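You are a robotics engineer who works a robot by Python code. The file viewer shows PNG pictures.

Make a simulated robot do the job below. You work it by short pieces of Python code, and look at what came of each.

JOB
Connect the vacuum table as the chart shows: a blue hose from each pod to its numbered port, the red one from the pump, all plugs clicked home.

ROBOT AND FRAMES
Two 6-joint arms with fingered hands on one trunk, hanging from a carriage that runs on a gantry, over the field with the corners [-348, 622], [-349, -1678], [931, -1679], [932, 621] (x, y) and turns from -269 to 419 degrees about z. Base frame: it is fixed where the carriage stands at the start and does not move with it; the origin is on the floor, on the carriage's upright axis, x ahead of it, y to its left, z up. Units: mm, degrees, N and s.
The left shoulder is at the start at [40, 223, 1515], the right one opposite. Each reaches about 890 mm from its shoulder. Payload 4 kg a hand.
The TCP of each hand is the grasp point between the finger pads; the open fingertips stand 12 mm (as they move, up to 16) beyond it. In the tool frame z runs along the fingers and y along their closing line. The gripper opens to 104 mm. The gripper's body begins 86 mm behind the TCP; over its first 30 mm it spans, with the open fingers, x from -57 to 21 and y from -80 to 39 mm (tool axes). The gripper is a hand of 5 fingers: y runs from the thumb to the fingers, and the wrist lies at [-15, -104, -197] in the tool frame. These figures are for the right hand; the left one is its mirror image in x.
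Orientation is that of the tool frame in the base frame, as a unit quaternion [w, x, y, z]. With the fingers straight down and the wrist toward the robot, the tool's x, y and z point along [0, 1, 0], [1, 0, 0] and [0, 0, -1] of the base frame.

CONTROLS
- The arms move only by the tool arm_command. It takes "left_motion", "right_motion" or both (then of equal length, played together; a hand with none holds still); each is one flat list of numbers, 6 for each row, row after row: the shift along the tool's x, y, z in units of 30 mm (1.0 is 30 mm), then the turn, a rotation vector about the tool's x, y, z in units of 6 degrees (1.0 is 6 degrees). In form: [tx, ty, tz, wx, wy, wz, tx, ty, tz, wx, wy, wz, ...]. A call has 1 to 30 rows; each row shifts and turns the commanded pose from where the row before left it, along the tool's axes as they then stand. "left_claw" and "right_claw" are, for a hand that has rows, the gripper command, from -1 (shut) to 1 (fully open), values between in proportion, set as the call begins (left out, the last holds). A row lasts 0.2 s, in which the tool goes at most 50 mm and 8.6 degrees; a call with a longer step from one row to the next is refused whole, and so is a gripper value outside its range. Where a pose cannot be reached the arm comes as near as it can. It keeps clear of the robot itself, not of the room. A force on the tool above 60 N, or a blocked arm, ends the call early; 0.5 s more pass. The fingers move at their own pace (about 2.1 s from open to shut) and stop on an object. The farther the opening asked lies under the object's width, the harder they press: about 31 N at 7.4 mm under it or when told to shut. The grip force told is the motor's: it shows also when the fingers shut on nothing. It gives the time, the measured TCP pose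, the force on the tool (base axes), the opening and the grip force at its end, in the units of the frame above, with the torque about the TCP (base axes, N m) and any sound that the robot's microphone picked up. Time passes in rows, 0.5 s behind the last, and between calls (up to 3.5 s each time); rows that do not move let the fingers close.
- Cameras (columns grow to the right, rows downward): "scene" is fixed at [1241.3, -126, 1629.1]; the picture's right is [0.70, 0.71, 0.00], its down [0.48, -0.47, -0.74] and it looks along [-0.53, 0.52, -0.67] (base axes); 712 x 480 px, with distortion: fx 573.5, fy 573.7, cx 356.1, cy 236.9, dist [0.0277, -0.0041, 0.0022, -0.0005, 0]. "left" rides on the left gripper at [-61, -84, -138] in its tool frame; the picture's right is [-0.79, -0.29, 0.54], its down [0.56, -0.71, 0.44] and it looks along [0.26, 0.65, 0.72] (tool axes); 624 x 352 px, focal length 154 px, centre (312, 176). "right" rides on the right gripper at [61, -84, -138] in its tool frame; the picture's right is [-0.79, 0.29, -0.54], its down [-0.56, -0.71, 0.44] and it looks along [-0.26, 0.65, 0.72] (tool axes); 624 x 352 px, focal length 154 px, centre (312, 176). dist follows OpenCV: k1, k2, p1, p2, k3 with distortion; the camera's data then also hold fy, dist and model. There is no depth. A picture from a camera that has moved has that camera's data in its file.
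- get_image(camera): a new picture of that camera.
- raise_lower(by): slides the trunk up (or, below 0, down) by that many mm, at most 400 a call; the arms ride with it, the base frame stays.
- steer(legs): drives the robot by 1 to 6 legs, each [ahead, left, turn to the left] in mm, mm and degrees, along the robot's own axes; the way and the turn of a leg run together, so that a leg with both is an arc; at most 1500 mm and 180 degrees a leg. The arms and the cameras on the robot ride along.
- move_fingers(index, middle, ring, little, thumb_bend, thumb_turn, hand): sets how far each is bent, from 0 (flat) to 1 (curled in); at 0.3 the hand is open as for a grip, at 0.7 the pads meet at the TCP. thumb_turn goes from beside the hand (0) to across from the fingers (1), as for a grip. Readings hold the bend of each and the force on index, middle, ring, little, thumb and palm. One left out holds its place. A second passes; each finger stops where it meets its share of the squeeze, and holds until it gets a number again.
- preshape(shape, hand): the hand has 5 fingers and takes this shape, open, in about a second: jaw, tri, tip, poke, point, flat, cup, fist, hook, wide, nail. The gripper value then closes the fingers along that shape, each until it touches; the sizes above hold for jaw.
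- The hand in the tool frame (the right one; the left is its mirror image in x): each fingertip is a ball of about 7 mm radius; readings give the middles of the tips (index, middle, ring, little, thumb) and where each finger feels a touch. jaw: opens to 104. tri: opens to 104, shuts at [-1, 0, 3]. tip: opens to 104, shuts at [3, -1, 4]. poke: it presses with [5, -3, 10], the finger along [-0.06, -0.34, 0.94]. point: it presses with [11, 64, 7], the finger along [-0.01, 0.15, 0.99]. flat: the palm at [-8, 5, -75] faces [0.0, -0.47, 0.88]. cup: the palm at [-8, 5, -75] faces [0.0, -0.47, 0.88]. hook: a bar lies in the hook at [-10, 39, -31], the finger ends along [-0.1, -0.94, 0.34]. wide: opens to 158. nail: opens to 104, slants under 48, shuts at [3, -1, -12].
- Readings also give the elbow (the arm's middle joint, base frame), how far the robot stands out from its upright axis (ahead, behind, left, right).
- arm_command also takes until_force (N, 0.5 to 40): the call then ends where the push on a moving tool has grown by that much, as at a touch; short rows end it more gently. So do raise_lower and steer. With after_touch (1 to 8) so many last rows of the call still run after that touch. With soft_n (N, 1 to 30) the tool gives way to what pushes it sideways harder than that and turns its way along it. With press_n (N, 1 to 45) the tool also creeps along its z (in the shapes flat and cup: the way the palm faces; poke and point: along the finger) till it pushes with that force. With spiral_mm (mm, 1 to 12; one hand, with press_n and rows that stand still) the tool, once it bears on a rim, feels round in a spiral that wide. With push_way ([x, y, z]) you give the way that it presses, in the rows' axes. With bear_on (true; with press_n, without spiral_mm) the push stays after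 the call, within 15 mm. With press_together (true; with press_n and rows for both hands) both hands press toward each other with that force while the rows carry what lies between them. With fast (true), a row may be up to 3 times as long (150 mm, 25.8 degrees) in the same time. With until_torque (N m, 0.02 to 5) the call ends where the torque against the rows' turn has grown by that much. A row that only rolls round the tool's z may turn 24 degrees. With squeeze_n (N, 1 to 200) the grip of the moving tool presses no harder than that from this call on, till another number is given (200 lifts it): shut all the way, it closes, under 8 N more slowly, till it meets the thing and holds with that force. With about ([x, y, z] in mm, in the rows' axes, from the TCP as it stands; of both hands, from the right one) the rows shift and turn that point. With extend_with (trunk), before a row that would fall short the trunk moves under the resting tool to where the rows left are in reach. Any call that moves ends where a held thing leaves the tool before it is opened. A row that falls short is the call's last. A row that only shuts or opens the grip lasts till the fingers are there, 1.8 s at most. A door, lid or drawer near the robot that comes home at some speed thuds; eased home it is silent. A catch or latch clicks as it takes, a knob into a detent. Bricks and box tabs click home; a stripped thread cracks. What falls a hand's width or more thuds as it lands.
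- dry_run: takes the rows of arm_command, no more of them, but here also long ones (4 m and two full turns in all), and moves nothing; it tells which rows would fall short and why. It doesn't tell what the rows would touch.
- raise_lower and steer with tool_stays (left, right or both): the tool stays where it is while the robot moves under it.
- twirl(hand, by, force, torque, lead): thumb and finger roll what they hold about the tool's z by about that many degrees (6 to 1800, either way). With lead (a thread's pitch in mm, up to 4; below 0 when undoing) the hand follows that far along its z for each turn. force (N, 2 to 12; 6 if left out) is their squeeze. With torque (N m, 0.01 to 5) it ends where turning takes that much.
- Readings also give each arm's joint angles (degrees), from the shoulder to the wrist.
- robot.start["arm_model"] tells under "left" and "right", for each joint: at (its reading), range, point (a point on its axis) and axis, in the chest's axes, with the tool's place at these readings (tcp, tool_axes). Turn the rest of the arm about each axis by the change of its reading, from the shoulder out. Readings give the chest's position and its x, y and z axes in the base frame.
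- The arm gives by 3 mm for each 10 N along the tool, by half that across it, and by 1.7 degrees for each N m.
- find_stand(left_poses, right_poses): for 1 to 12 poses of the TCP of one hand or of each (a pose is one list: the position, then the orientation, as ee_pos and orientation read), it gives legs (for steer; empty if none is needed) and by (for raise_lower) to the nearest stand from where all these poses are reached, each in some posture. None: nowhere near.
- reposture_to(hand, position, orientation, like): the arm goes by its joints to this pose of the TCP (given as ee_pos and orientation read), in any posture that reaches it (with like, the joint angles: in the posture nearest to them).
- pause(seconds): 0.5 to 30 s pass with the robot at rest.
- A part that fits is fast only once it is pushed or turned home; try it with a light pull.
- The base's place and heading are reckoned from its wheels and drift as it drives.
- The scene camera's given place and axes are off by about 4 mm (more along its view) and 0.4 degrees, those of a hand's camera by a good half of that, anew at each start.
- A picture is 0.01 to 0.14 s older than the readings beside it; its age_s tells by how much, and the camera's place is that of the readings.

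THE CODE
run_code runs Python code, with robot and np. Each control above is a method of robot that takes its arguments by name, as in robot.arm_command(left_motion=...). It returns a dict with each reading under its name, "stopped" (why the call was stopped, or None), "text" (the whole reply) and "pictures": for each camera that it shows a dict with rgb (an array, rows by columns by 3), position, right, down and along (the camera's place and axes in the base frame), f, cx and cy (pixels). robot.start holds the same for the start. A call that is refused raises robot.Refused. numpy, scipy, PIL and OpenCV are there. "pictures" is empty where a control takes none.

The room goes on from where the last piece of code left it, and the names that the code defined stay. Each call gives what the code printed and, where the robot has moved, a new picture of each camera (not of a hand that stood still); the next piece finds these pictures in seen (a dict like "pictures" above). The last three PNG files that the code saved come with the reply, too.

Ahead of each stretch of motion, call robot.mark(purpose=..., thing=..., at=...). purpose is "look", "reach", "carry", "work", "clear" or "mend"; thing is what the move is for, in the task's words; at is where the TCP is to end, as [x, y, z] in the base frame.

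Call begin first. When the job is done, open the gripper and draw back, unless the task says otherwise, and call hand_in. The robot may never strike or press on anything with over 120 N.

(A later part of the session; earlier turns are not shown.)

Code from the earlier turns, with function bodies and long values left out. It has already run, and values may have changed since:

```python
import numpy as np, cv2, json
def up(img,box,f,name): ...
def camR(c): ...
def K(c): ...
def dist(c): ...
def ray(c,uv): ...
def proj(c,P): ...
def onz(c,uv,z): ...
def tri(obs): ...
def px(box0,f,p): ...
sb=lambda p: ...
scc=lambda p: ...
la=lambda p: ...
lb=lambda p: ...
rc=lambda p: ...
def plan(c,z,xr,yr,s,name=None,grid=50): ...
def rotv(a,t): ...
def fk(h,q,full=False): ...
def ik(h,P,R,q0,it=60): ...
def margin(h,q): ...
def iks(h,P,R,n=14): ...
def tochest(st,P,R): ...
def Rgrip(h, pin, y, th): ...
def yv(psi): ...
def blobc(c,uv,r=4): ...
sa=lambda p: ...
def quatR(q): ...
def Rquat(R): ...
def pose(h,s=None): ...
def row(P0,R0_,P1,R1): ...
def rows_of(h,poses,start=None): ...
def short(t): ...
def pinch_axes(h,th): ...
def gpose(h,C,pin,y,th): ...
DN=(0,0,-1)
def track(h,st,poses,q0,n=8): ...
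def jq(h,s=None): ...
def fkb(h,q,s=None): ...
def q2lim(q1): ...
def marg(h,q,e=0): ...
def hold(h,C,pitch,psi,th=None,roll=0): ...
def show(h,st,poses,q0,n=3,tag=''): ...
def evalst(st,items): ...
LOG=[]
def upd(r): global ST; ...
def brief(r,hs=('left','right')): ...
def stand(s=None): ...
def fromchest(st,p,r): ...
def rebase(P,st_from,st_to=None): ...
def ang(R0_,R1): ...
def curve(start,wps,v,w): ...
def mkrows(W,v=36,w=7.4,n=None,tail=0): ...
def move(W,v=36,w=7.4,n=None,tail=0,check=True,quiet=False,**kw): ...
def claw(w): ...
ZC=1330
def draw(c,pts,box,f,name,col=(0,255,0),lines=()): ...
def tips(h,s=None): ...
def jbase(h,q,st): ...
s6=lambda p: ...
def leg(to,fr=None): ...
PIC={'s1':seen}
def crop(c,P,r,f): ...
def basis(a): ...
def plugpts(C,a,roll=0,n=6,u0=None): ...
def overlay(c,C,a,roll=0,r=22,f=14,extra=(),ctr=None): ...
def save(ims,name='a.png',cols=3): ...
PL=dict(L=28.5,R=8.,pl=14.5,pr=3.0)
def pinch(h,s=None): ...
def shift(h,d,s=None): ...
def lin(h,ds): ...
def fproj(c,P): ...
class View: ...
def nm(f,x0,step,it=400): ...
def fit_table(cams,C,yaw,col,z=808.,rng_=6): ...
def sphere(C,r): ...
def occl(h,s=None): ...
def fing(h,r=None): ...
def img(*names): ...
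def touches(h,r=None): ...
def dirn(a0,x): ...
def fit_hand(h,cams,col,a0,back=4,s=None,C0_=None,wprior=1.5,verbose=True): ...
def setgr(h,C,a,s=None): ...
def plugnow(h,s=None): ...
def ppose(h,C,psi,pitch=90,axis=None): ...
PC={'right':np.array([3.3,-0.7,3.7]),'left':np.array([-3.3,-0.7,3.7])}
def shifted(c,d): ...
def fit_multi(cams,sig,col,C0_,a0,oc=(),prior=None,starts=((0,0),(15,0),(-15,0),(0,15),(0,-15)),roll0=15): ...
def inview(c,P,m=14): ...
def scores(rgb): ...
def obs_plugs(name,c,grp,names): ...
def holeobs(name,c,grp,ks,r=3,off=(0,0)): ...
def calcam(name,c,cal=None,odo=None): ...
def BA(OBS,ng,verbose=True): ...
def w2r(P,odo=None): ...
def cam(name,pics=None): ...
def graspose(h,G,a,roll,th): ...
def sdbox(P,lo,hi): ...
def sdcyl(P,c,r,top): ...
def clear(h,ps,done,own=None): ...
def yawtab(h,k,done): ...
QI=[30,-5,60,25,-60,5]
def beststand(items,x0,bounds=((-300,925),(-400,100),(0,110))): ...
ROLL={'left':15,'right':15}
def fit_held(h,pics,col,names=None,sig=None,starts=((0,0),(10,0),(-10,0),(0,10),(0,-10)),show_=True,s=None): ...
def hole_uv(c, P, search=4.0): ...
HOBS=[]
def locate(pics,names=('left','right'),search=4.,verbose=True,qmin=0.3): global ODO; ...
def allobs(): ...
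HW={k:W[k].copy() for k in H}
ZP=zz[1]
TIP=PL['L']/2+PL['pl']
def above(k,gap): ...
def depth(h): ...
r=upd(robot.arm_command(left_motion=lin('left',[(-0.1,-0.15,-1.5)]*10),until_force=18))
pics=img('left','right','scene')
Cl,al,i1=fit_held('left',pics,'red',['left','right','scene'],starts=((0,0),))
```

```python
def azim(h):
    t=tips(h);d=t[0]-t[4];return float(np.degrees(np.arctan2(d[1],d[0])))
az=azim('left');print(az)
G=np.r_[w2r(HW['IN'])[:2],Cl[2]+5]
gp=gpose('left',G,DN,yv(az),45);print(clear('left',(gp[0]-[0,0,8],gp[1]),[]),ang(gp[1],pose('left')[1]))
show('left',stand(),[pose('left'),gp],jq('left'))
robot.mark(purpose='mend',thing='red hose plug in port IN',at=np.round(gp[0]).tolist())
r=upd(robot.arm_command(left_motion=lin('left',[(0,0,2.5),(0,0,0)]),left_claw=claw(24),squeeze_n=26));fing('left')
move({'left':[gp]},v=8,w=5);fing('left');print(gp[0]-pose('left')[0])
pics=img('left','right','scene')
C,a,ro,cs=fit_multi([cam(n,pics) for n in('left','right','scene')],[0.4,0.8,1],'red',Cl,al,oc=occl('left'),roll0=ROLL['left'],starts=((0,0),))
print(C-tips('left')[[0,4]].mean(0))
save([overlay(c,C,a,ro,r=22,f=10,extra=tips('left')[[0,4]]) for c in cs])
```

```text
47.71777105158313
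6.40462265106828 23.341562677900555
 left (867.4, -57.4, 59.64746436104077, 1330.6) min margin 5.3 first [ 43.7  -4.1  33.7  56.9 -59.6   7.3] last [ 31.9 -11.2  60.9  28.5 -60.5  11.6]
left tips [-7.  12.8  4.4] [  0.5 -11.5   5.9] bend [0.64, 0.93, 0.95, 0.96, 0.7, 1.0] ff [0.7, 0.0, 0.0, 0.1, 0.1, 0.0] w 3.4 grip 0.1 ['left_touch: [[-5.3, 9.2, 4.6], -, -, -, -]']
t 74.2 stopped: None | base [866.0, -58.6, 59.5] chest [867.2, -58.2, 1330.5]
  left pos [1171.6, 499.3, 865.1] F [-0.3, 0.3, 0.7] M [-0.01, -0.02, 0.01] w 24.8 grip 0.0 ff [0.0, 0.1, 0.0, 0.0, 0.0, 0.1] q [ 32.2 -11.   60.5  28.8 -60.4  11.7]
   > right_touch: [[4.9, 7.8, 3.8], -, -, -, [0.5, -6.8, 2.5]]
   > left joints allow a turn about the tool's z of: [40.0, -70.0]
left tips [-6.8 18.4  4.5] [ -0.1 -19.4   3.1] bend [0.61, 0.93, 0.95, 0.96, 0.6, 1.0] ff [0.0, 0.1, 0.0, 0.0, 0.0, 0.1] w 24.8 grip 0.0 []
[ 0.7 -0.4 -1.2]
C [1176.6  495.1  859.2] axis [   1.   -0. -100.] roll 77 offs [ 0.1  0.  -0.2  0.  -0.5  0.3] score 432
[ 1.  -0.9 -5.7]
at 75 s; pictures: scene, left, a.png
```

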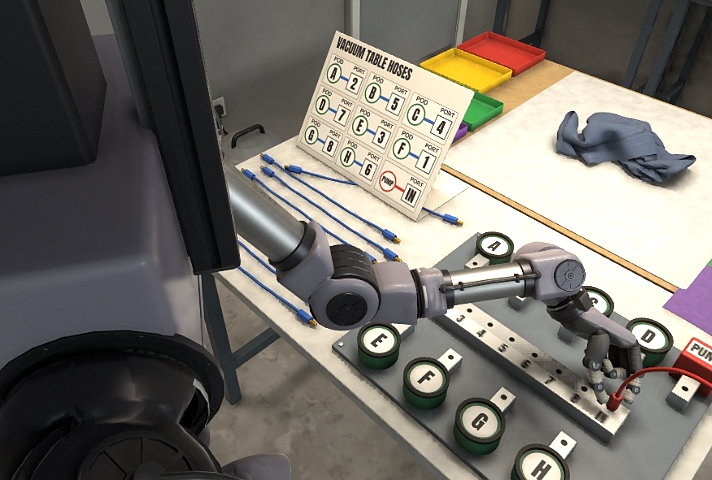

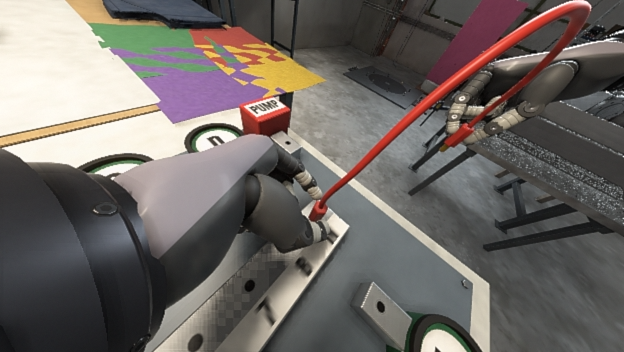

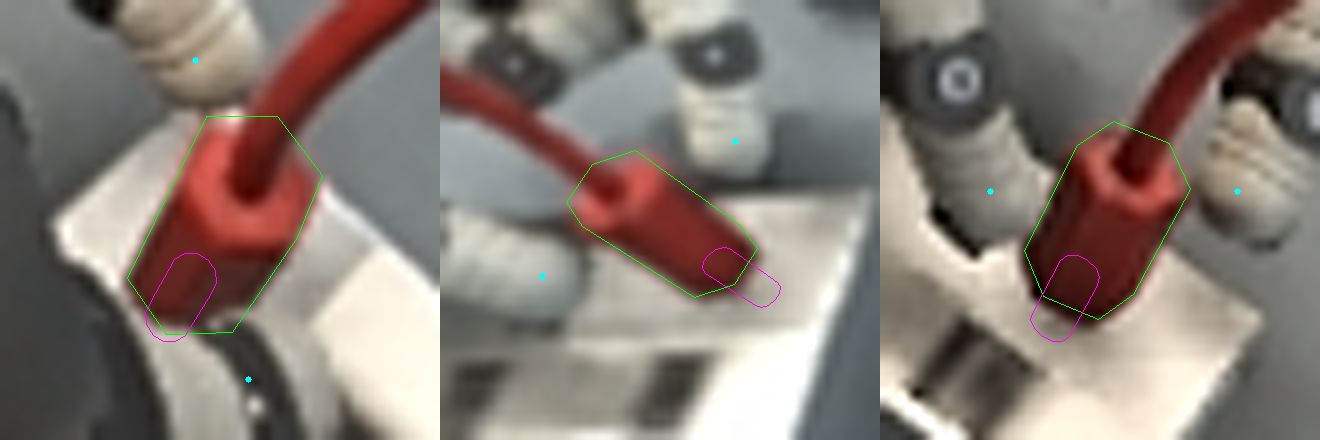

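```python
robot.mark(purpose='work',thing='red hose plug into port IN',at=np.round(pose('left')[0]-[0,0,5]).tolist())
r=upd(robot.arm_command(left_motion=lin('left',[(1,-0.9,-0.5)]+[(0,0,0)]*5),left_claw=-1,squeeze_n=26));brief(r,['left']);fing('left')
setgr('left',C,a)
if r['left_gripper_width']>8:
    r=upd(robot.arm_command(left_motion=lin('left',[(0,0,-1.5)]*8),until_force=22));brief(r,['left']);fing('left');print('depth',depth('left'))
pics=img('left','right','scene')
Cl,al,i1=fit_held('left',pics,'red',['left','right','scene'],starts=((0,0),))
print('tip - hole',Cl+al*TIP-w2r(HW['IN']));save(i1)
```

```text
t 76.2 stopped: None | base [866.0, -58.6, 59.5] chest [867.2, -58.2, 1330.6]
  left pos [1173.4, 496.7, 864.7] F [-0.7, -1.8, 1.8] M [-0.03, 0.03, 0.04] w 8.9 grip 25.7 ff [23.6, 0.0, 0.1, 0.1, 25.0, 0.1] q [ 32.2 -11.2  60.4  28.7 -60.4  11.9]
   > left_touch: [[-4.8, 6.0, 2.6], -, -, -, [0.9, -7.3, 1.9]]
   > right_touch: [[4.9, 7.0, 2.5], -, -, -, [2.6, -6.5, 3.1]]
   > left joints allow a turn about the tool's z of: [40.0, -70.0]
left tips [-5.7 11.2  4.3] [  2.1 -12.2   1.9] bend [0.69, 0.97, 1.0, 1.0, 0.66, 1.0] ff [23.6, 0.0, 0.1, 0.1, 25.0, 0.1] w 8.9 grip 25.7 ['left_touch: [[-4.8, 6.0, 2.6], -, -, -, [0.9, -7.3, 1.9]]']
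t 78.2 stopped: None | base [866.0, -58.6, 59.6] chest [867.3, -57.7, 1330.7]
  left pos [1175.1, 499.4, 860.2] F [-3.0, -4.7, 18.5] M [-0.13, 0.04, -0.06] w 9.3 grip 25.7 ff [23.8, 0.1, 0.0, 0.0, 29.7, 0.0] q [ 32.8 -10.9  58.6  29.8 -59.2  10.9]
   > left_touch: [[-4.9, 4.8, 3.2], -, -, -, [-0.6, -8.9, 3.2]]
   > right_touch: [[4.6, 6.4, 2.2], -, -, -, [2.4, -6.7, 3.0]]
   > left joints allow a turn about the tool's z of: [30.0, -70.0]
   > heard: snap
left tips [-6.5  8.4  3.3] [  0.5 -12.6   1.2] bend [0.7, 1.0, 1.0, 1.0, 0.64, 1.0] ff [23.8, 0.1, 0.0, 0.0, 29.7, 0.0] w 9.3 grip 25.7 ['left_touch: [[-4.9, 4.8, 3.2], -, -, -, [-0.6, -8.9, 3.2]]']
depth 13.864583244346932
C [1175.6  496.9  855.4] axis [  -0.    1. -100.] roll 77 offs [-0.1  0.1 -0.5  0.1  0.5  0.5] score 238
  tool C [ 2.3 -1.1  4.8] axis [70. 16. 69.] back 5.7 off [ 1.5 -1.1 -0. ] tilt 0.7
tip - hole [ -0.5   1.6 -13.2]
at 78 s; pictures: scene, left, a.png
```

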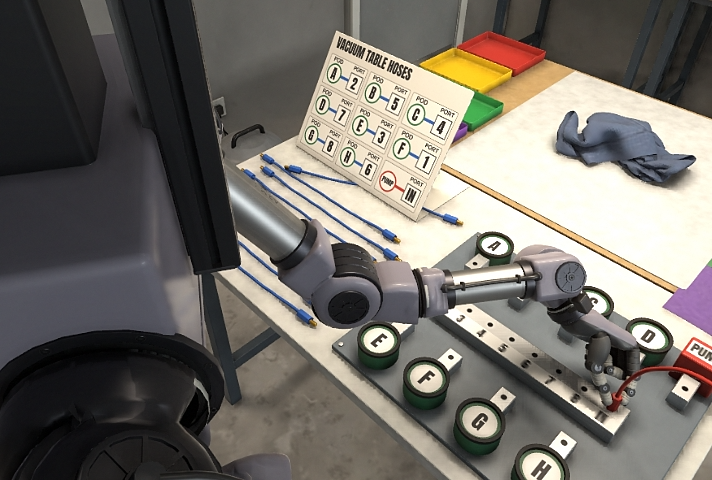

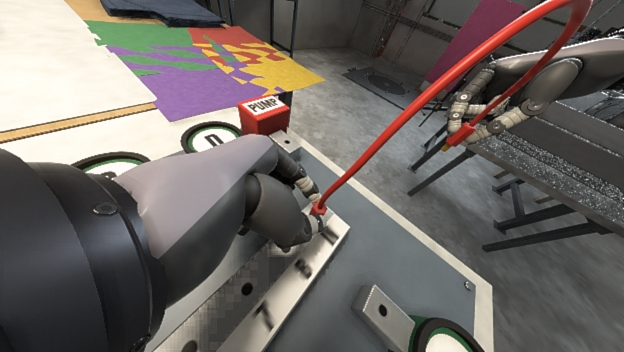

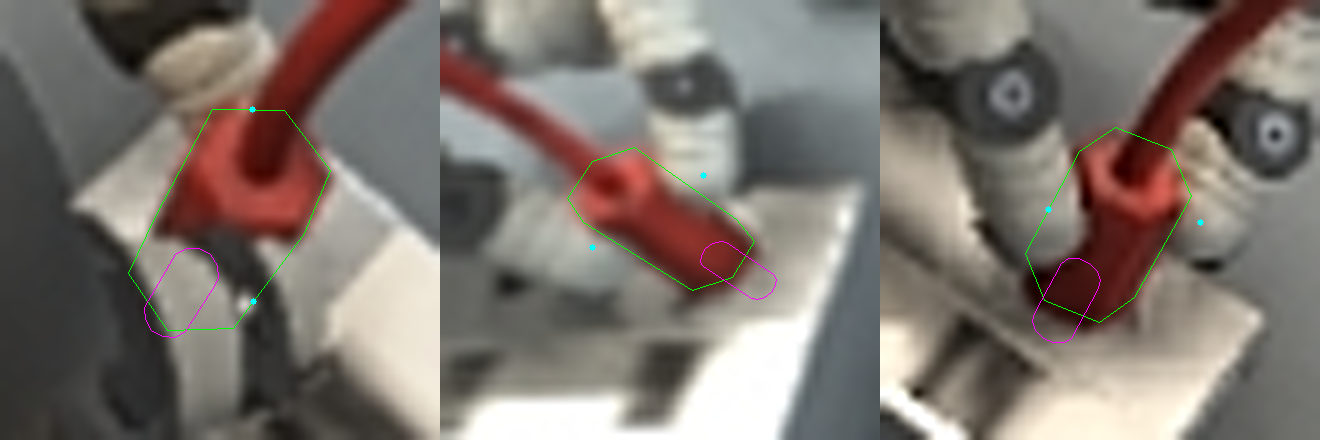

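```python
robot.mark(purpose='work',thing='red hose plug in port IN, light pull',at=np.round(pose('left')[0]+[0,0,2]).tolist())
r=upd(robot.arm_command(left_motion=lin('left',[(0,0,3.5),(0,0,3.5),(0,0,2.5),(0,0,0)])));brief(r,['left']);fing('left');print('depth',depth('left'))
```

```text
t 79.2 stopped: None | base [866.0, -58.5, 59.5] chest [867.5, -57.9, 1330.4]
  left pos [1174.3, 499.3, 862.1] F [1.0, 0.2, 1.6] M [-0.07, 0.06, 0.06] w 8.8 grip 26.1 ff [24.1, 0.1, 0.1, 0.0, 23.2, 0.0] q [ 32.4 -11.2  59.7  28.9 -59.9  11.7]
   > left_touch: [[-5.1, 5.0, 3.0], -, -, -, [1.4, -7.0, 2.0]]
   > right_touch: [[5.4, 6.6, 2.1], -, -, -, [0.9, -7.0, 2.5]]
   > left joints allow a turn about the tool's z of: [40.0, -70.0]
left tips [-6.6  8.8  4. ] [  1.9 -12.4   1.7] bend [0.69, 1.0, 1.0, 1.0, 0.65, 1.0] ff [24.1, 0.1, 0.1, 0.0, 23.2, 0.0] w 8.8 grip 26.1 ['left_touch: [[-5.1, 5.0, 3.0], -, -, -, [1.4, -7.0, 2.0]]']
depth 11.996484194399159
at 79 s; pictures: scene
```

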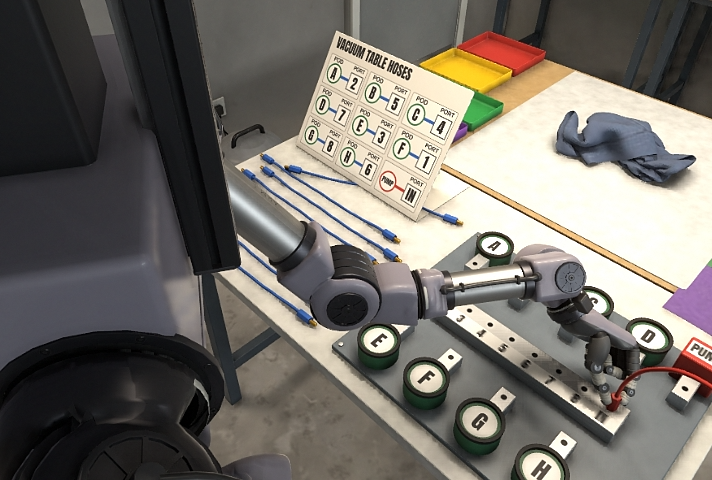

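```python
r=upd(robot.arm_command(left_motion=lin('left',[(0,0,3),(0,0,0),(0,0,0)])));brief(r,['left']);fing('left');print('depth',depth('left'))
pics=img('left','right','scene')
Cl,al,i1=fit_held('left',pics,'red',['left','right','scene'],starts=((0,0),))
print('tip - hole',Cl+al*TIP-w2r(HW['IN']));save(i1)
```

```text
t 80.0 stopped: None | base [866.0, -58.5, 59.6] chest [867.4, -57.9, 1330.5]
  left pos [1175.4, 498.2, 862.2] F [1.3, 0.8, -0.5] M [-0.02, 0.06, 0.0] w 7.8 grip 25.7 ff [23.7, 0.1, 0.1, 0.0, 22.0, 0.0] q [ 32.2 -11.3  60.1  28.6 -60.2  11.8]
   > left_touch: [[-4.7, 6.2, 2.4], -, -, -, [1.3, -8.1, 2.3]]
   > right_touch: [[5.2, 6.8, 2.9], -, -, -, [0.6, -6.9, 2.9]]
   > left joints allow a turn about the tool's z of: [40.0, -70.0]
left tips [-6.6  8.8  4. ] [  2.7 -12.7   1.7] bend [0.69, 1.0, 1.0, 1.0, 0.65, 1.0] ff [23.7, 0.1, 0.1, 0.0, 22.0, 0.0] w 7.8 grip 25.7 ['left_touch: [[-4.7, 6.2, 2.4], -, -, -, [1.3, -8.1, 2.3]]']
depth 11.89509263974071
C [1175.   495.2  855. ] axis [   3.    5. -100.] roll 84 offs [-0.   0.3 -0.5 -0.3  0.6  0.1] score 274
  tool C [ 4.3 -1.5  6.2] axis [69. 22. 69.] back 6.8 off [ 2.3 -0.2  0.1] tilt 3.4
tip - hole [ -0.2   1.2 -13.5]
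at 80 s; pictures: scene, a.png
```

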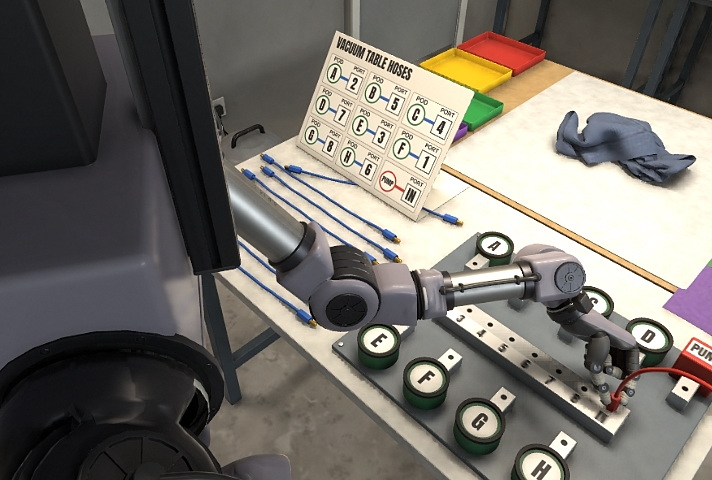

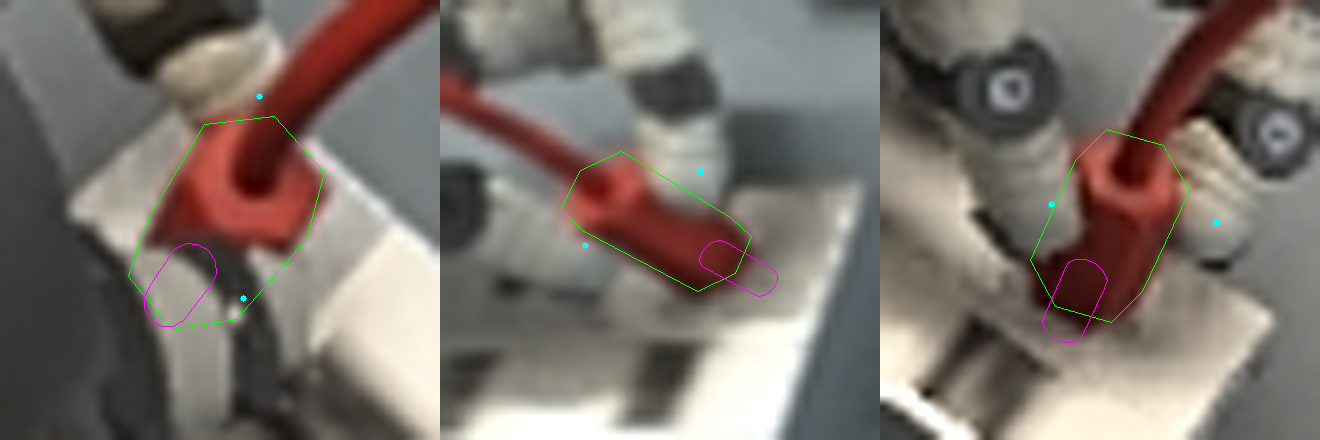

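```python
DONE=['IN']
yawtab('right','P',DONE)
GR0={h:(PC[h]+4*pinch_axes(h,42)[0],pinch_axes(h,42)[0]) for h in('left','right')}
SB=(850,40,66,ZC)
for pR in (25,30,35): show('right',SB,[ppose('right',above('P',g),pR) for g in (50,-14)],QI)
Lo=hold('left',(1095,535,915),90,35)
show('left',SB,[Lo],QI)
Lo_now=rebase(Lo,SB);print(Lo_now[0]);show('left',stand(),[pose('left'),Lo_now],jq('left'))
print('right after steer',rebase(pose('right'),stand(),SB)[0])
```

```text
right P -60:5 -45:5 -30:5 -15:6 0:6 15:5 30:5 45:-1 60:-8 75:-17 90:-22 105:-22 120:-28 135:-29 150:-32
 right (850, 40, 66, 1330) min margin 2.2 first [ 26.5 -12.7  75.5  -9.  -57.7  61.2] last [ 26.  -11.3  64.4  -8.7 -46.1  62.7]
 right (850, 40, 66, 1330) min margin 4.2 first [ 27.4 -11.   75.4  -2.9 -58.8  55.1] last [ 27.   -9.8  64.4  -1.8 -47.4  55.1]
 right (850, 40, 66, 1330) min margin 6.3 first [ 28.5  -9.2  74.9   3.  -60.2  49.2] last [ 28.2  -8.2  63.8   4.7 -48.8  47.8]
 left (850, 40, 66, 1330) min margin -2.2 first [ 26.  -17.   80.1  25.8 -83.9   2.4] last [ 26.  -17.   80.1  25.8 -83.9   2.4]
[1163.2  411.3  916. ]
 left (867.4, -57.9, 59.65035948553872, 1330.5) min margin -2.2 first [ 32.4 -11.3  59.7  28.7 -60.   11.8] last [ 26.  -17.   80.1  25.8 -83.9   2.4]
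right after steer [1311.8  572.1  925.8]
at 80 s; pictures: none, as the robot has not moved
```

```python
def release(h,out=50,upz=50,extra=None,**kw):
    o=pose(h)[1]@np.array([0,0,-1.]);o[2]=0;o/=np.linalg.norm(o)
    r=upd(robot.arm_command(**{h+'_motion':lin(h,[(0,0,-1),(0,0,0)]),h+'_claw':claw(28)}))
    return r,o
robot.mark(purpose='clear',thing='red hose plug in port IN',at=[1135,530,915])
r,o=release('left');fing('left')
move({'left':[shift('left',o*22+[0,0,12]),shift('left',o*55+[0,0,55])]},v=22)
robot.mark(purpose='carry',thing='red hose plug to the pump',at=[1312,572,926])
brief(upd(robot.steer(legs=[leg(SB)])));print(stand())
```

```text
left tips [-7.5 11.6  4.1] [  3.1 -14.7   1.9] bend [0.66, 1.0, 1.0, 1.0, 0.63, 1.0] ff [0.4, 0.0, 0.0, 0.0, 0.0, 0.1] w 15.3 grip 0.0 ['left_touch: [[-4.2, 6.1, 3.0], -, -, -, -]']
t 82.6 stopped: None | base [866.0, -58.5, 59.5] chest [867.3, -58.0, 1330.6]
  left pos [1133.6, 534.5, 919.5] F [-0.3, 0.1, -0.4] M [0.02, -0.03, 0.0] w 29.8 grip 0.0 ff [0.0, 0.1, 0.0, 0.0, 0.1, 0.1] q [ 33.3  -6.   69.4  32.  -70.1  15.5]
   > right_touch: [[5.1, 7.2, 2.6], -, -, -, [1.2, -7.4, 2.5]]
   > left joints allow a turn about the tool's z of: [50.0, -80.0]
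t 84.2 stopped: None | base [851.2, 35.3, 65.8] chest [849.6, 36.9, 1330.4]
  left pos [1051.6, 655.8, 918.7] F [0.2, -0.2, -0.4] M [-0.01, -0.02, -0.02] w 29.8 grip 0.0 ff [0.0, 0.1, 0.0, 0.0, 0.1, 0.0] q [ 33.3  -6.   69.4  32.1 -70.1  15.5]
  right pos [1314.2, 568.7, 925.8] F [0.3, -0.8, 1.0] M [-0.01, 0.0, 0.0] w 11.1 grip 15.3 ff [14.0, 0.0, 0.0, 0.1, 13.9, 0.0] q [ 56.9   8.4  30.3  47.7 -74.2 -12.5]
   > right_touch: [[5.4, 6.4, 3.0], -, -, -, [2.4, -7.2, 3.1]]
(849.6, 36.9, 65.92116276517515, 1330.4)
at 84 s; pictures: scene, right, left
```

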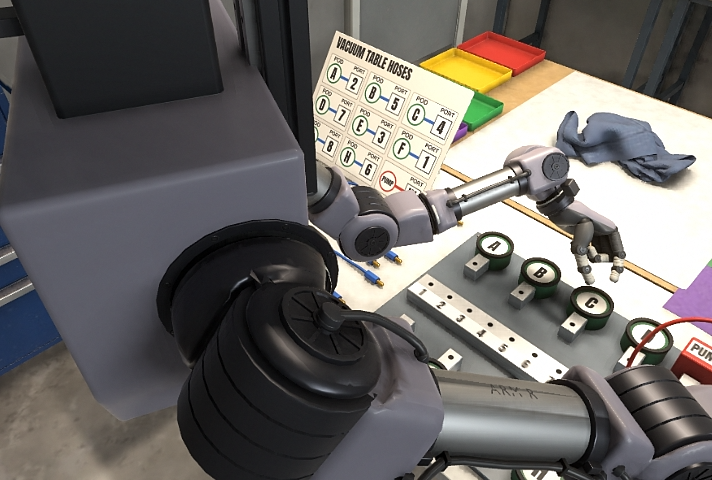

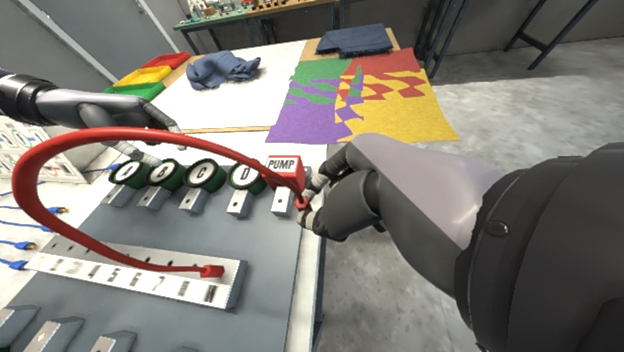

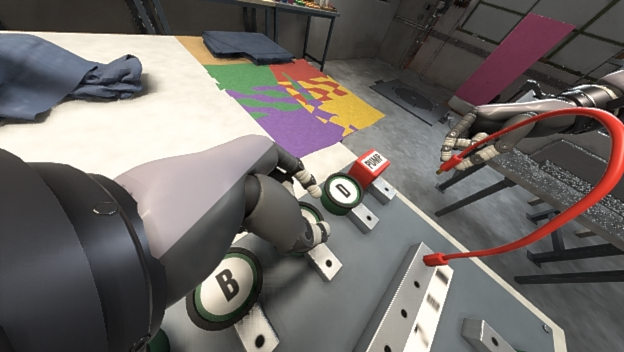

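```python
PIC['s11']=seen
ob=locate(seen);ob=locate(seen,search=2);HOBS.append((seen,ob,5))
Cr,ar,i2=fit_held('right',seen,'red',starts=((0,0),));setgr('right',Cr,ar)
robot.mark(purpose='carry',thing='red hose plug to the pump',at=np.round(ppose('right',above('P',8),30)[0]).tolist())
move({'right':[ppose('right',above('P',38)+[6,-8,0],33),ppose('right',above('P',8),30)]},v=22,w=6.5);fing('right')
pics=img('left','right','scene')
ob=locate(pics,search=2)
Cr,ar,i1=fit_held('right',pics,'red',starts=((0,0),))
print('tip - hole',Cr+ar*TIP-w2r(HW['P']))
save(i2+i1,cols=2)
```

```text
ODO [2.04, -1.47, 0.03] l7(-0.0,0.1) l8(0.2,0.0) lB(-0.4,0.2) lC(0.3,0.5) lD(0.6,0.6) lP(1.0,0.8) lH(0.1,-0.4) rB(1.0,-1.2) rC(1.2,-0.6) rD(1.7,-0.4) rP(2.0,0.0)
ODO [1.99, -2.66, 0.18] l7(-0.2,-0.1) l8(0.0,-0.0) lC(-0.1,0.3) lD(0.1,0.6) lP(0.5,1.0) lH(0.2,-0.4) rC(0.8,-0.8) rD(1.3,-0.4) rP(1.5,0.3)
C [1308.1  568.8  923.5] axis [   8.   -4. -100.] roll 64 offs [-0.1  0.1 -0.2  0.3] score 252
  tool C [ 3.  -0.3  5.7] axis [-70.  16.  70.] back 1.9 off [ 1.6 -0.7  0.2] tilt 5.1
t 87.3 stopped: None | base [851.2, 35.6, 65.8] chest [850.2, 38.4, 1330.4]
  right pos [1242.7, 606.4, 878.8] F [0.3, -1.0, 0.2] M [0.01, 0.0, 0.03] w 11.2 grip 15.0 ff [14.4, 0.0, 0.0, 0.0, 14.3, 0.1] q [ 24.9 -10.1  69.5  -0.1 -46.2  55. ]
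   > right_touch: [[5.1, 6.6, 3.4], -, -, -, [1.1, -6.7, 2.4]]
   > right joints allow a turn about the tool's z of: [80.0, -80.0]
right tips [ 5.2 10.9  4.1] [ -1.4 -12.8   1.5] bend [0.68, 1.0, 1.0, 1.0, 0.66, 1.0] ff [14.4, 0.0, 0.0, 0.0, 14.3, 0.1] w 11.2 grip 15.0 ['right_touch: [[5.1, 6.6, 3.4], -, -, -, [1.1, -6.7, 2.4]]']
ODO [0.44, -1.86, 0.11] l7(0.1,-0.2) l8(0.4,-0.1) lC(0.3,0.3) lD(0.6,0.5) rD(-1.2,0.5)
C [1236.3  611.7  898.6] axis [ 13. -22. -97.] roll -1 offs [-0.  -0.2 -0.6  2. ] score 357
  tool C [19. -6. -8.] axis [-86.  15.  49.] back -20.8 off [ 1.2  1.6 -0.2] tilt 14.9
tip - hole [-1.1 -4.2 31. ]
at 88 s; pictures: scene, right, a.png
```

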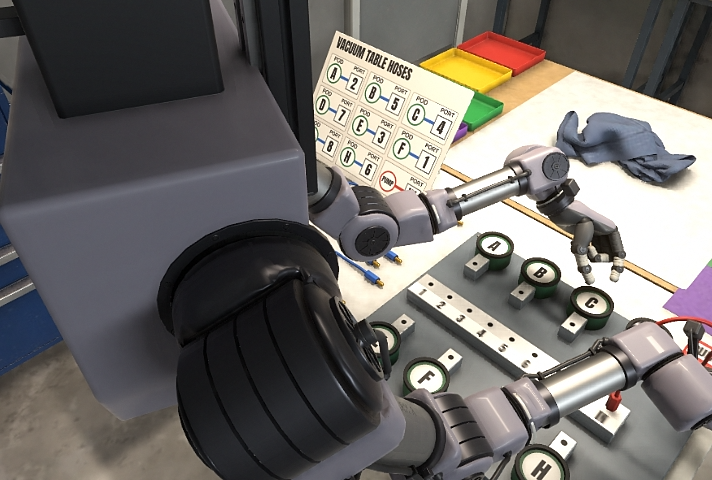

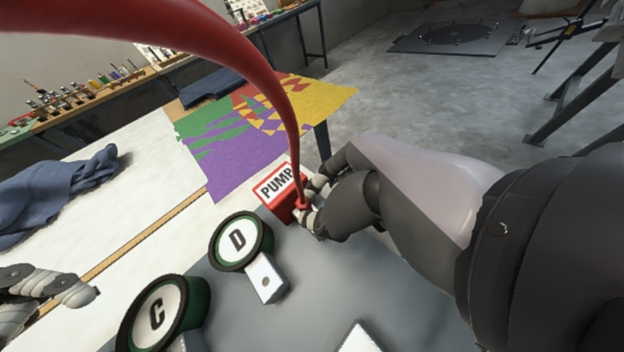

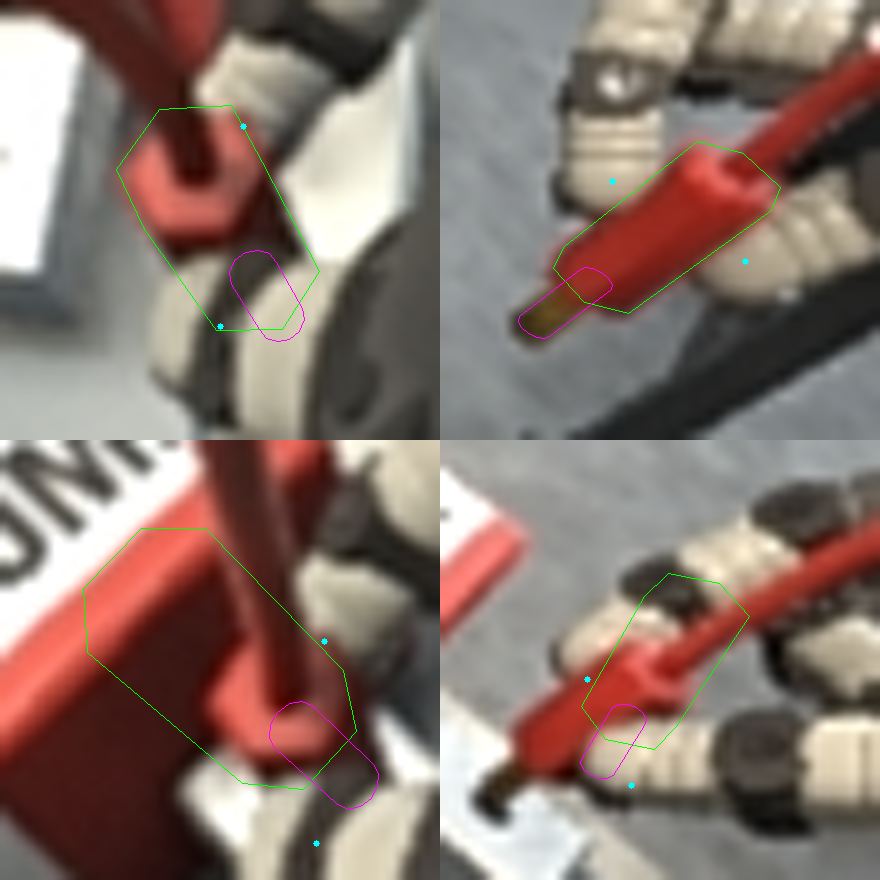

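```python
PIC['s12']=pics
C,a=plugnow('right');hp=w2r(HW['P']);print(C+a*TIP-hp,a*100)
ring=lambda P,r=4:[P+r*yv(t) for t in range(0,360,45)]
Cq,aq=plugnow('right',LOG[-2])
save([overlay(cam('right',PIC['s11']),Cq,aq,ROLL['right'],r=22,f=13),overlay(cam('right',pics),C,a,20,r=22,f=13),overlay(cam('left',pics),C,a,20,r=22,f=13,extra=ring(hp)),crop(cam('left',pics),C,22,13)[0]],cols=2)
```

```text
[-2.   1.9  8.4] [   0.1    0.  -100. ]
at 88 s; pictures: a.png
```

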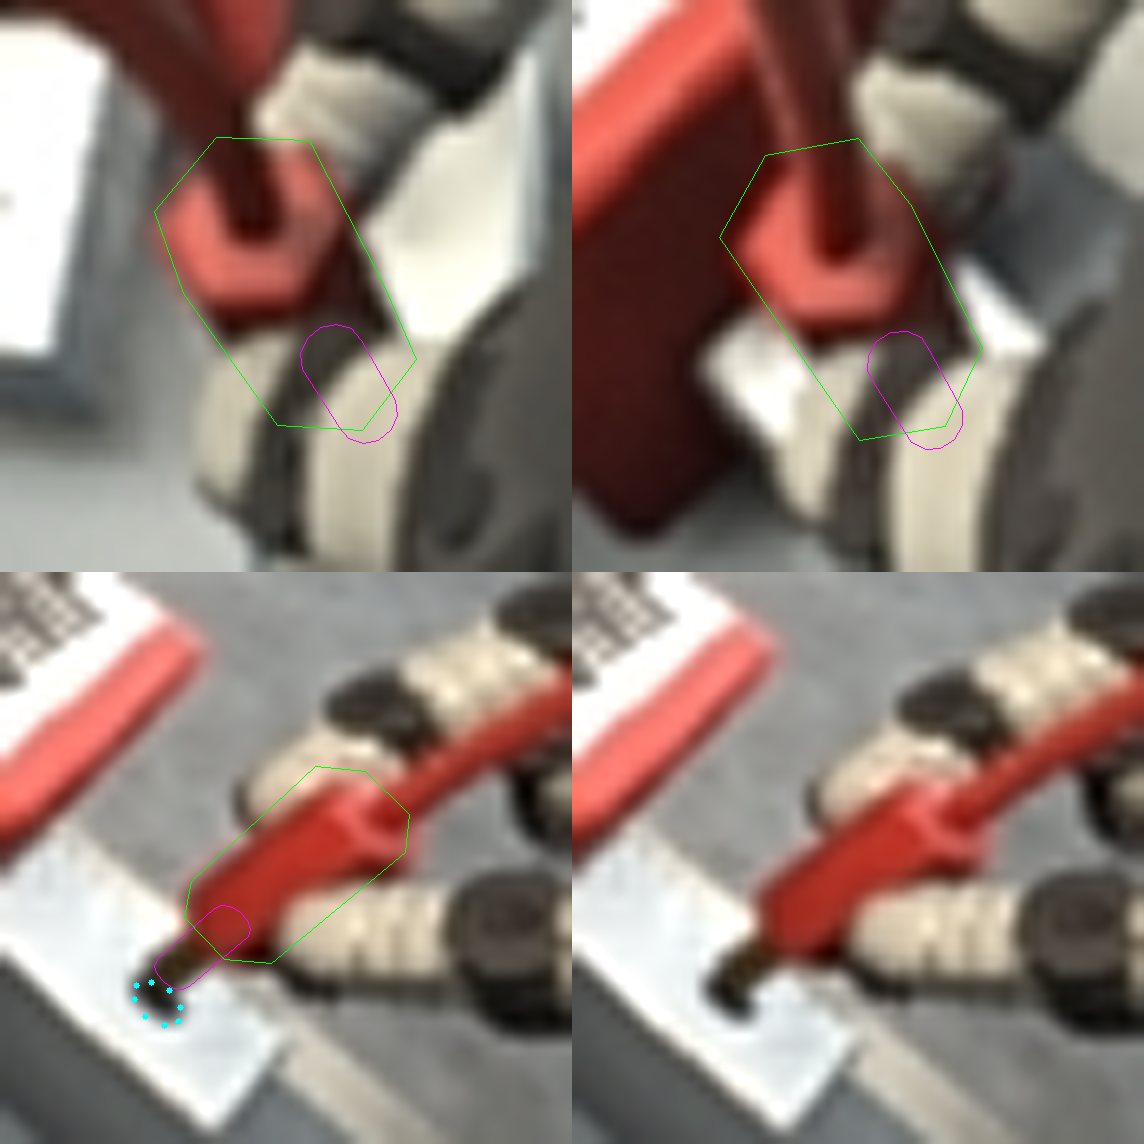

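```python
def nopump(c):
    c=dict(c);a=c['rgb'].copy();B=np.array([[x,y,z] for x in(1209,1275) for y in(635,697) for z in(808,885)])
    m=np.zeros(a.shape[:2],np.uint8);cv2.fillConvexPoly(m,cv2.convexHull(fproj(c,np.array([w2r(b) for b in B])).astype(np.int32)),1)
    a[(m>0)&(a[...,0]<125)]=(110,84,84);c['rgb']=a;return c
C0_,a0=plugnow('right')
def prior(C,a): return 2.0*((C-C0_)@(C-C0_))+0.15*np.degrees(np.arccos(min(1,a@a0)))**2
C,a,ro,cs=fit_multi([nopump(cam('right',pics)),cam('left',pics)],[0.4,0.8],'red',C0_,a0,oc=occl('right'),prior=prior,roll0=10,starts=((0,0),))
print('tip-hole',C+a*TIP-hp)
uv,q,dd=hole_uv(cam('right',pics),w2r(HW['D']),2);print(dd,q)
save([overlay(c,C,a,ro,r=22,f=13,extra=ring(hp)) for c in cs],cols=2)
```

```text
C [1239.1  611.1  876.8] axis [   0.    7. -100.] roll 8 offs [0.1 0.  0.3 0.2] score 148
tip-hole [-1.9  3.5  8.3]
[-1.2  0.5] 0.43988818
at 88 s; pictures: a.png
```

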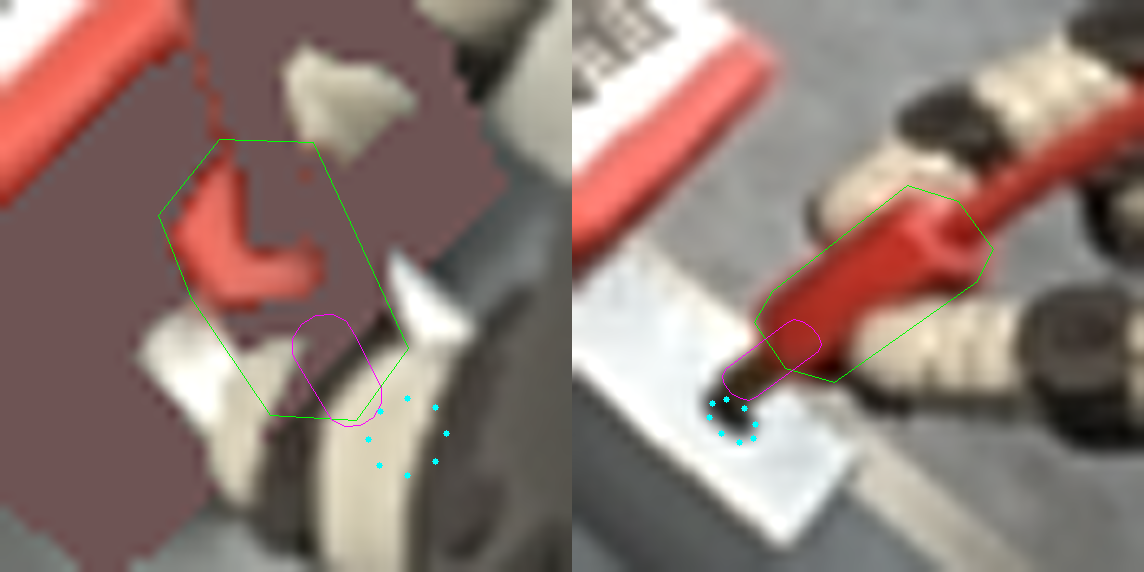

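```python
setgr('right',C,a)
robot.mark(purpose='work',thing='red hose plug into the pump port',at=np.round(pose('right')[0]-[0,0,22]).tolist())
tgt=ppose('right',above('P',4)+[-0.8,0.6,0],30)
move({'right':[tgt]},n=2,quiet=True);C,a=plugnow('right');e=above('P',4)+[-0.8,0.6,0]-C;print(e)
r=upd(robot.arm_command(right_motion=lin('right',[(e[0],e[1],-1)]+[(0,0,-2.5)]*5,),until_force=5));brief(r,['right']);fing('right');print('depth',depth('right'))
pics=img('left','right');C,a=plugnow('right')
save([overlay(cam('right',pics),C,a,8,r=22,f=13),overlay(cam('left',pics),C,a,8,r=22,f=13,extra=ring(hp))],cols=2)
```

```text
[-1.2  0.   0.7]
t 90.2 stopped: stopped in row 5 (right hand): the force on the tool changed by as much as was asked; the commanded pose now lies on the row's line, as far along as the tool got | base [851.2, 35.6, 65.8] chest [850.3, 38.5, 1330.3]
  right pos [1243.7, 605.9, 871.3] F [1.5, -0.3, 1.2] M [0.0, 0.03, 0.0] w 12.6 grip 14.9 ff [14.7, 0.0, 0.0, 0.0, 14.7, 0.0] q [ 26.8  -9.9  67.1  -0.7 -49.2  55.1]
   > right_touch: [[4.5, 7.2, 3.4], -, -, -, [2.0, -7.4, 2.4]]
   > right joints allow a turn about the tool's z of: [70.0, -80.0]
   > stopped in row 5 (right hand): the force on the tool changed by as much as was asked; the commanded pose now lies on the row's line, as far along as the tool got
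right tips [ 5.2 10.9  4.1] [  1.3 -10.9   2.1] bend [0.68, 1.0, 1.0, 1.0, 0.65, 1.0] ff [14.7, 0.0, 0.0, 0.0, 14.7, 0.0] w 12.6 grip 14.9 ['right_touch: [[4.5, 7.2, 3.4], -, -, -, [2.0, -7.4, 2.4]]']
depth -0.44852633815344234
at 91 s; pictures: scene, right, a.png
```

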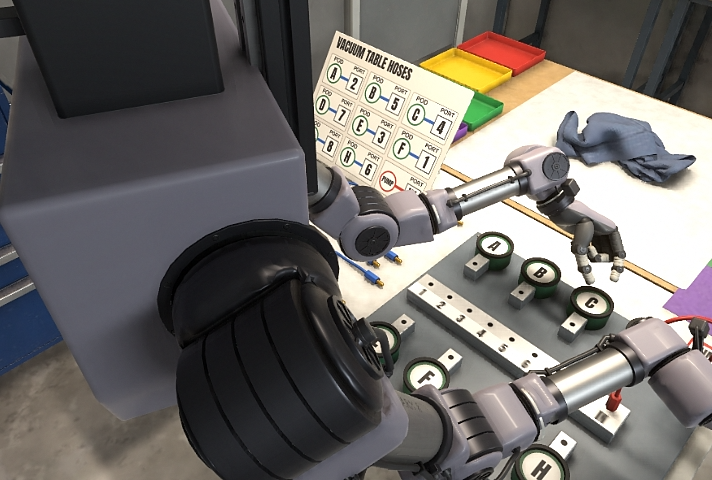

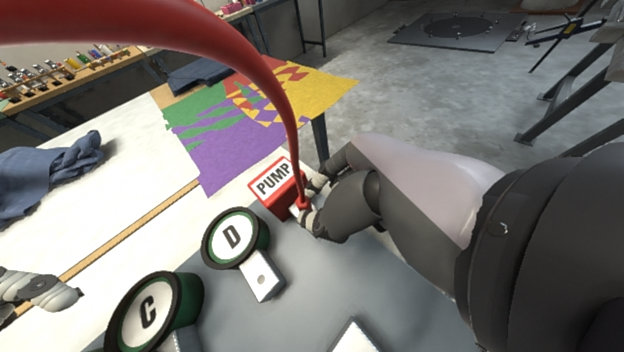

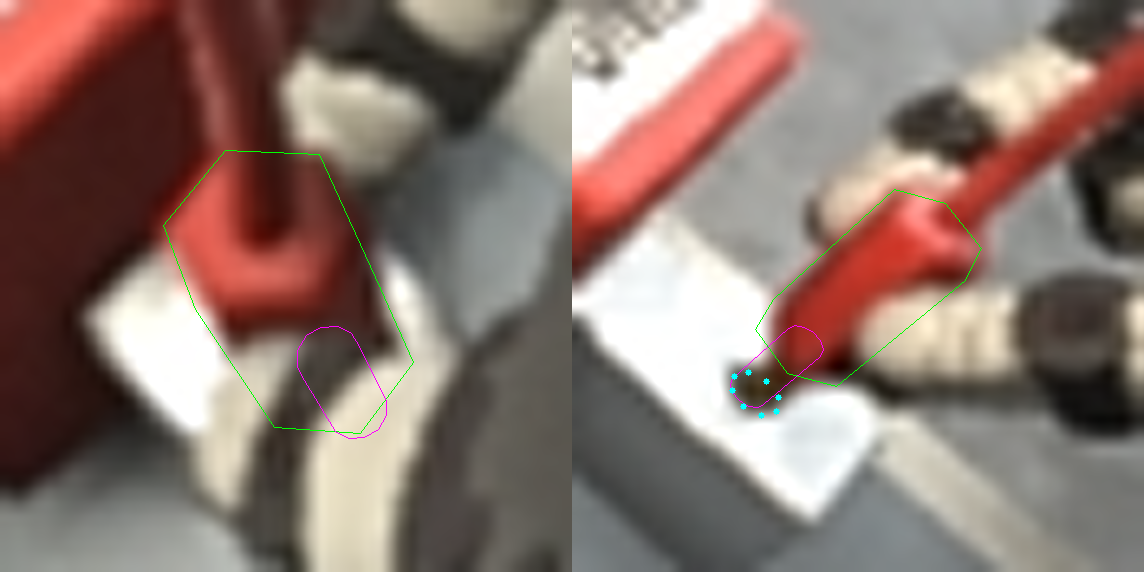

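```python
PIC['s13']=pics
def gam(c,g=0.5):
    c=dict(c);c['rgb']=(255*(c['rgb']/255.)**g).astype('uint8');return c
def avg(name,n=4):
    cs=[robot.get_image(camera=name)['pictures'][name] for _ in range(n)];c=dict(cs[0]);c['rgb']=np.mean([x['rgb'] for x in cs],0).round().astype('uint8');return c
def topview(c,P,r=14,s=22):
    im=plan(c,P[2],(P[0]-r,P[0]+r),(P[1]-r,P[1]+r),s,grid=0);cv2.circle(im,(r*s,r*s),4*s,(0,255,255),1)
    d=c['position']-P;d=d[:2]/d[2];cv2.line(im,(r*s,r*s),(int(r*s-d[0]*14*s),int(r*s+d[1]*14*s)),(0,255,0),1);return im
pa={'left':avg('left')}
save([topview(gam(cam('left',PIC['s11'])),hp),topview(gam(cam('left',PIC['s12'])),hp),topview(gam(cam('left',pa)),hp)],cols=3)
print(cam('left',pa)['position']-hp)
```

```text
[-264.3   18.2  231.4]
at 96 s; pictures: a.png
```

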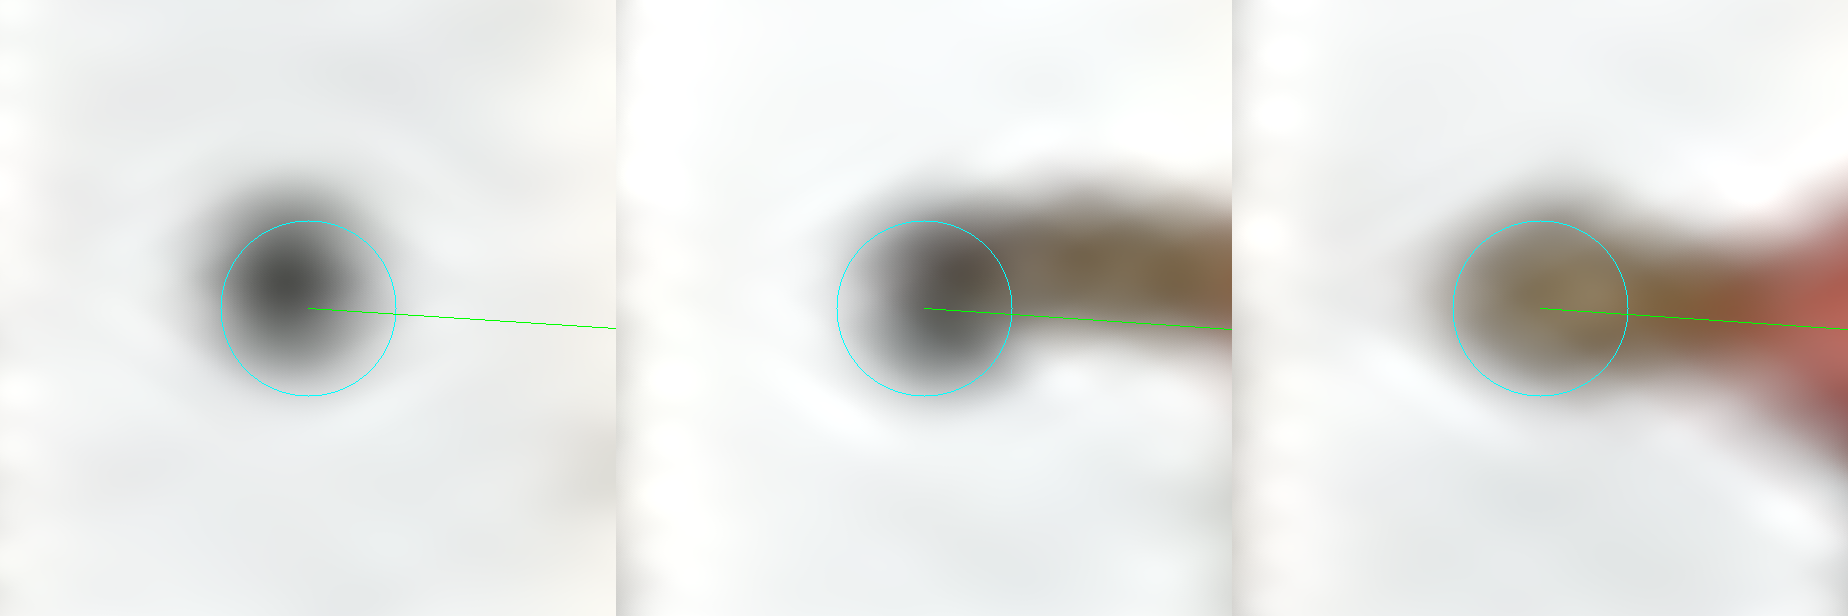

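```python
from scipy.ndimage import gaussian_filter
class Patch:
    def __init__(s,c,P,r=11,occ=(),ss=6):
        s.c=dict(c);s.r=r;s.ss=ss;s.o=np.round(fproj(c,P)[0]).astype(int)-r
        s.im=c['rgb'][s.o[1]:s.o[1]+2*r,s.o[0]:s.o[0]+2*r].astype(float);s.w=np.ones((2*r,2*r))
        for pts in occ: s.w*=(s.down(s.mask(pts),1.0)<0.1)
    def mask(s,P):
        m=np.zeros((2*s.r*s.ss,)*2,np.uint8);p=((fproj(s.c,P)-s.o+.5)*s.ss-.5)*16
        cv2.fillConvexPoly(m,cv2.convexHull(np.clip(p,-3e4,3e4).astype(np.int32)),255,cv2.LINE_8,4);return m.astype('f')/255.
    def down(s,m,sig=0.55): return cv2.resize(cv2.GaussianBlur(m,(0,0),sig*s.ss),(2*s.r,2*s.r),interpolation=cv2.INTER_AREA)
    def fit(s,layers,w=None,sig=0.55,ret=False):
        free=np.ones((2*s.r*s.ss,)*2,'f');A=[]
        for m in layers: A.append(s.down(m*free,sig));free=free*(1-m)
        A.append(s.down(free,sig));A=np.stack(A,-1).reshape(-1,len(A));w=(s.w if w is None else w*s.w).ravel()
        Y=s.im.reshape(-1,3);Aw=A*w[:,None]
        col=np.linalg.solve(Aw.T@A+0.02*np.eye(A.shape[1]),Aw.T@Y);R=A@col-Y
        if ret: return (A@col).reshape(s.im.shape),col
        return (w*np.sqrt((R**2).sum(1)+100)).sum()
def pinpts(C,a):
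    a,u,v=basis(a);t=np.arange(12)*np.pi/6;r2=np.outer(np.cos(t),u)+np.outer(np.sin(t),v);h=PL['L']/2;pr=PL['pr']
    return np.vstack([C+a*h+r2*pr,C+a*(TIP-2.2)+r2*pr,C+a*(TIP-0.8)+r2*pr*0.8,C+a*TIP+r2*pr*0.4])
def disc(P,r): return np.array([P+r*yv(t) for t in range(0,360,20)])
cl=cam('left',pa)
# hole alone, from the earlier picture of the same (still) left camera
c11=cam('left',PIC['s11']);p0=Patch(c11,hp,8);w0=p0.down(p0.mask(disc(hp,10)))>0.9
o=nm(lambda x:p0.fit([p0.mask(disc(hp+[x[0],x[1],0],x[2]))],w0,x[3]),[0,0,4,0.55],[1,1,.5,.15],150);print('hole',np.round(o.x,2).tolist())
c12=cam('left',PIC['s12']);print((fproj(c11,hp)-fproj(cl,hp)))
for k in ('D','C','8'):
    print(k,hole_uv(c11,w2r(HW[k]),2)[2],hole_uv(cl,w2r(HW[k]),2)[2])
```

```text
hole [-0.89, 1.15, 4.21, 0.49]
[[ 0.2 -0.7]]
D [-1.3  0.9] [0.6 0.6]
C [-1.5  0.6] [0.3 0.3]
8 [-1.5  0.3] [ 0.4 -0.1]
at 96 s; pictures: none, as the robot has not moved
```

```python
hl=hp+[1.0,0.85,0]
C0_,a0=plugnow('right')
pt=Patch(cl,hl+[0,0,14],11,occ=occl('right')[2:])
reg=np.vstack([disc(hl,11),disc(hl+[0,0,20],10)]);w1=pt.down(pt.mask(reg))>0.5
def layers(T,a,ro):
    C=T-a*TIP;return [pt.mask(plugpts(C,a,ro)[0]),pt.mask(pinpts(C,a)),pt.mask(disc(hl,4.1))]
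ims=[cv2.resize((255*(pt.im/255)**.6*(0.5+0.5*(w1*pt.w)[...,None])).astype('uint8'),None,fx=16,fy=16,interpolation=cv2.INTER_CUBIC)]
for x0 in (-3,-1.5,0,1.5,3):
    f=lambda x:pt.fit(layers(hl+[x0,x[0],x[1]],dirn(DN,[0,x[2]]),8),w1)
    o=nm(f,[0,0,0],[1,1.5,4],120);print(x0,o.x,round(o.fun))
    if x0 in(-3,0,3): ims.append(cv2.resize((255*np.clip(pt.fit(layers(hl+[x0,o.x[0],o.x[1]],dirn(DN,[0,o.x[2]]),8),w1,ret=True)[0]/255,0,1)**.6).astype('uint8'),None,fx=16,fy=16,interpolation=cv2.INTER_CUBIC))
save(ims,cols=4)
```

```text
-3 [-0.9  1.7 -2. ] 3917
-1.5 [-0.4  0.7 -0.3] 4057
0 [-0.5 -0.1  0.5] 4155
1.5 [-1.1 -2.7 -1.7] 4098
3 [-1.4 -3.  -3.2] 4010
at 96 s; pictures: a.png
```

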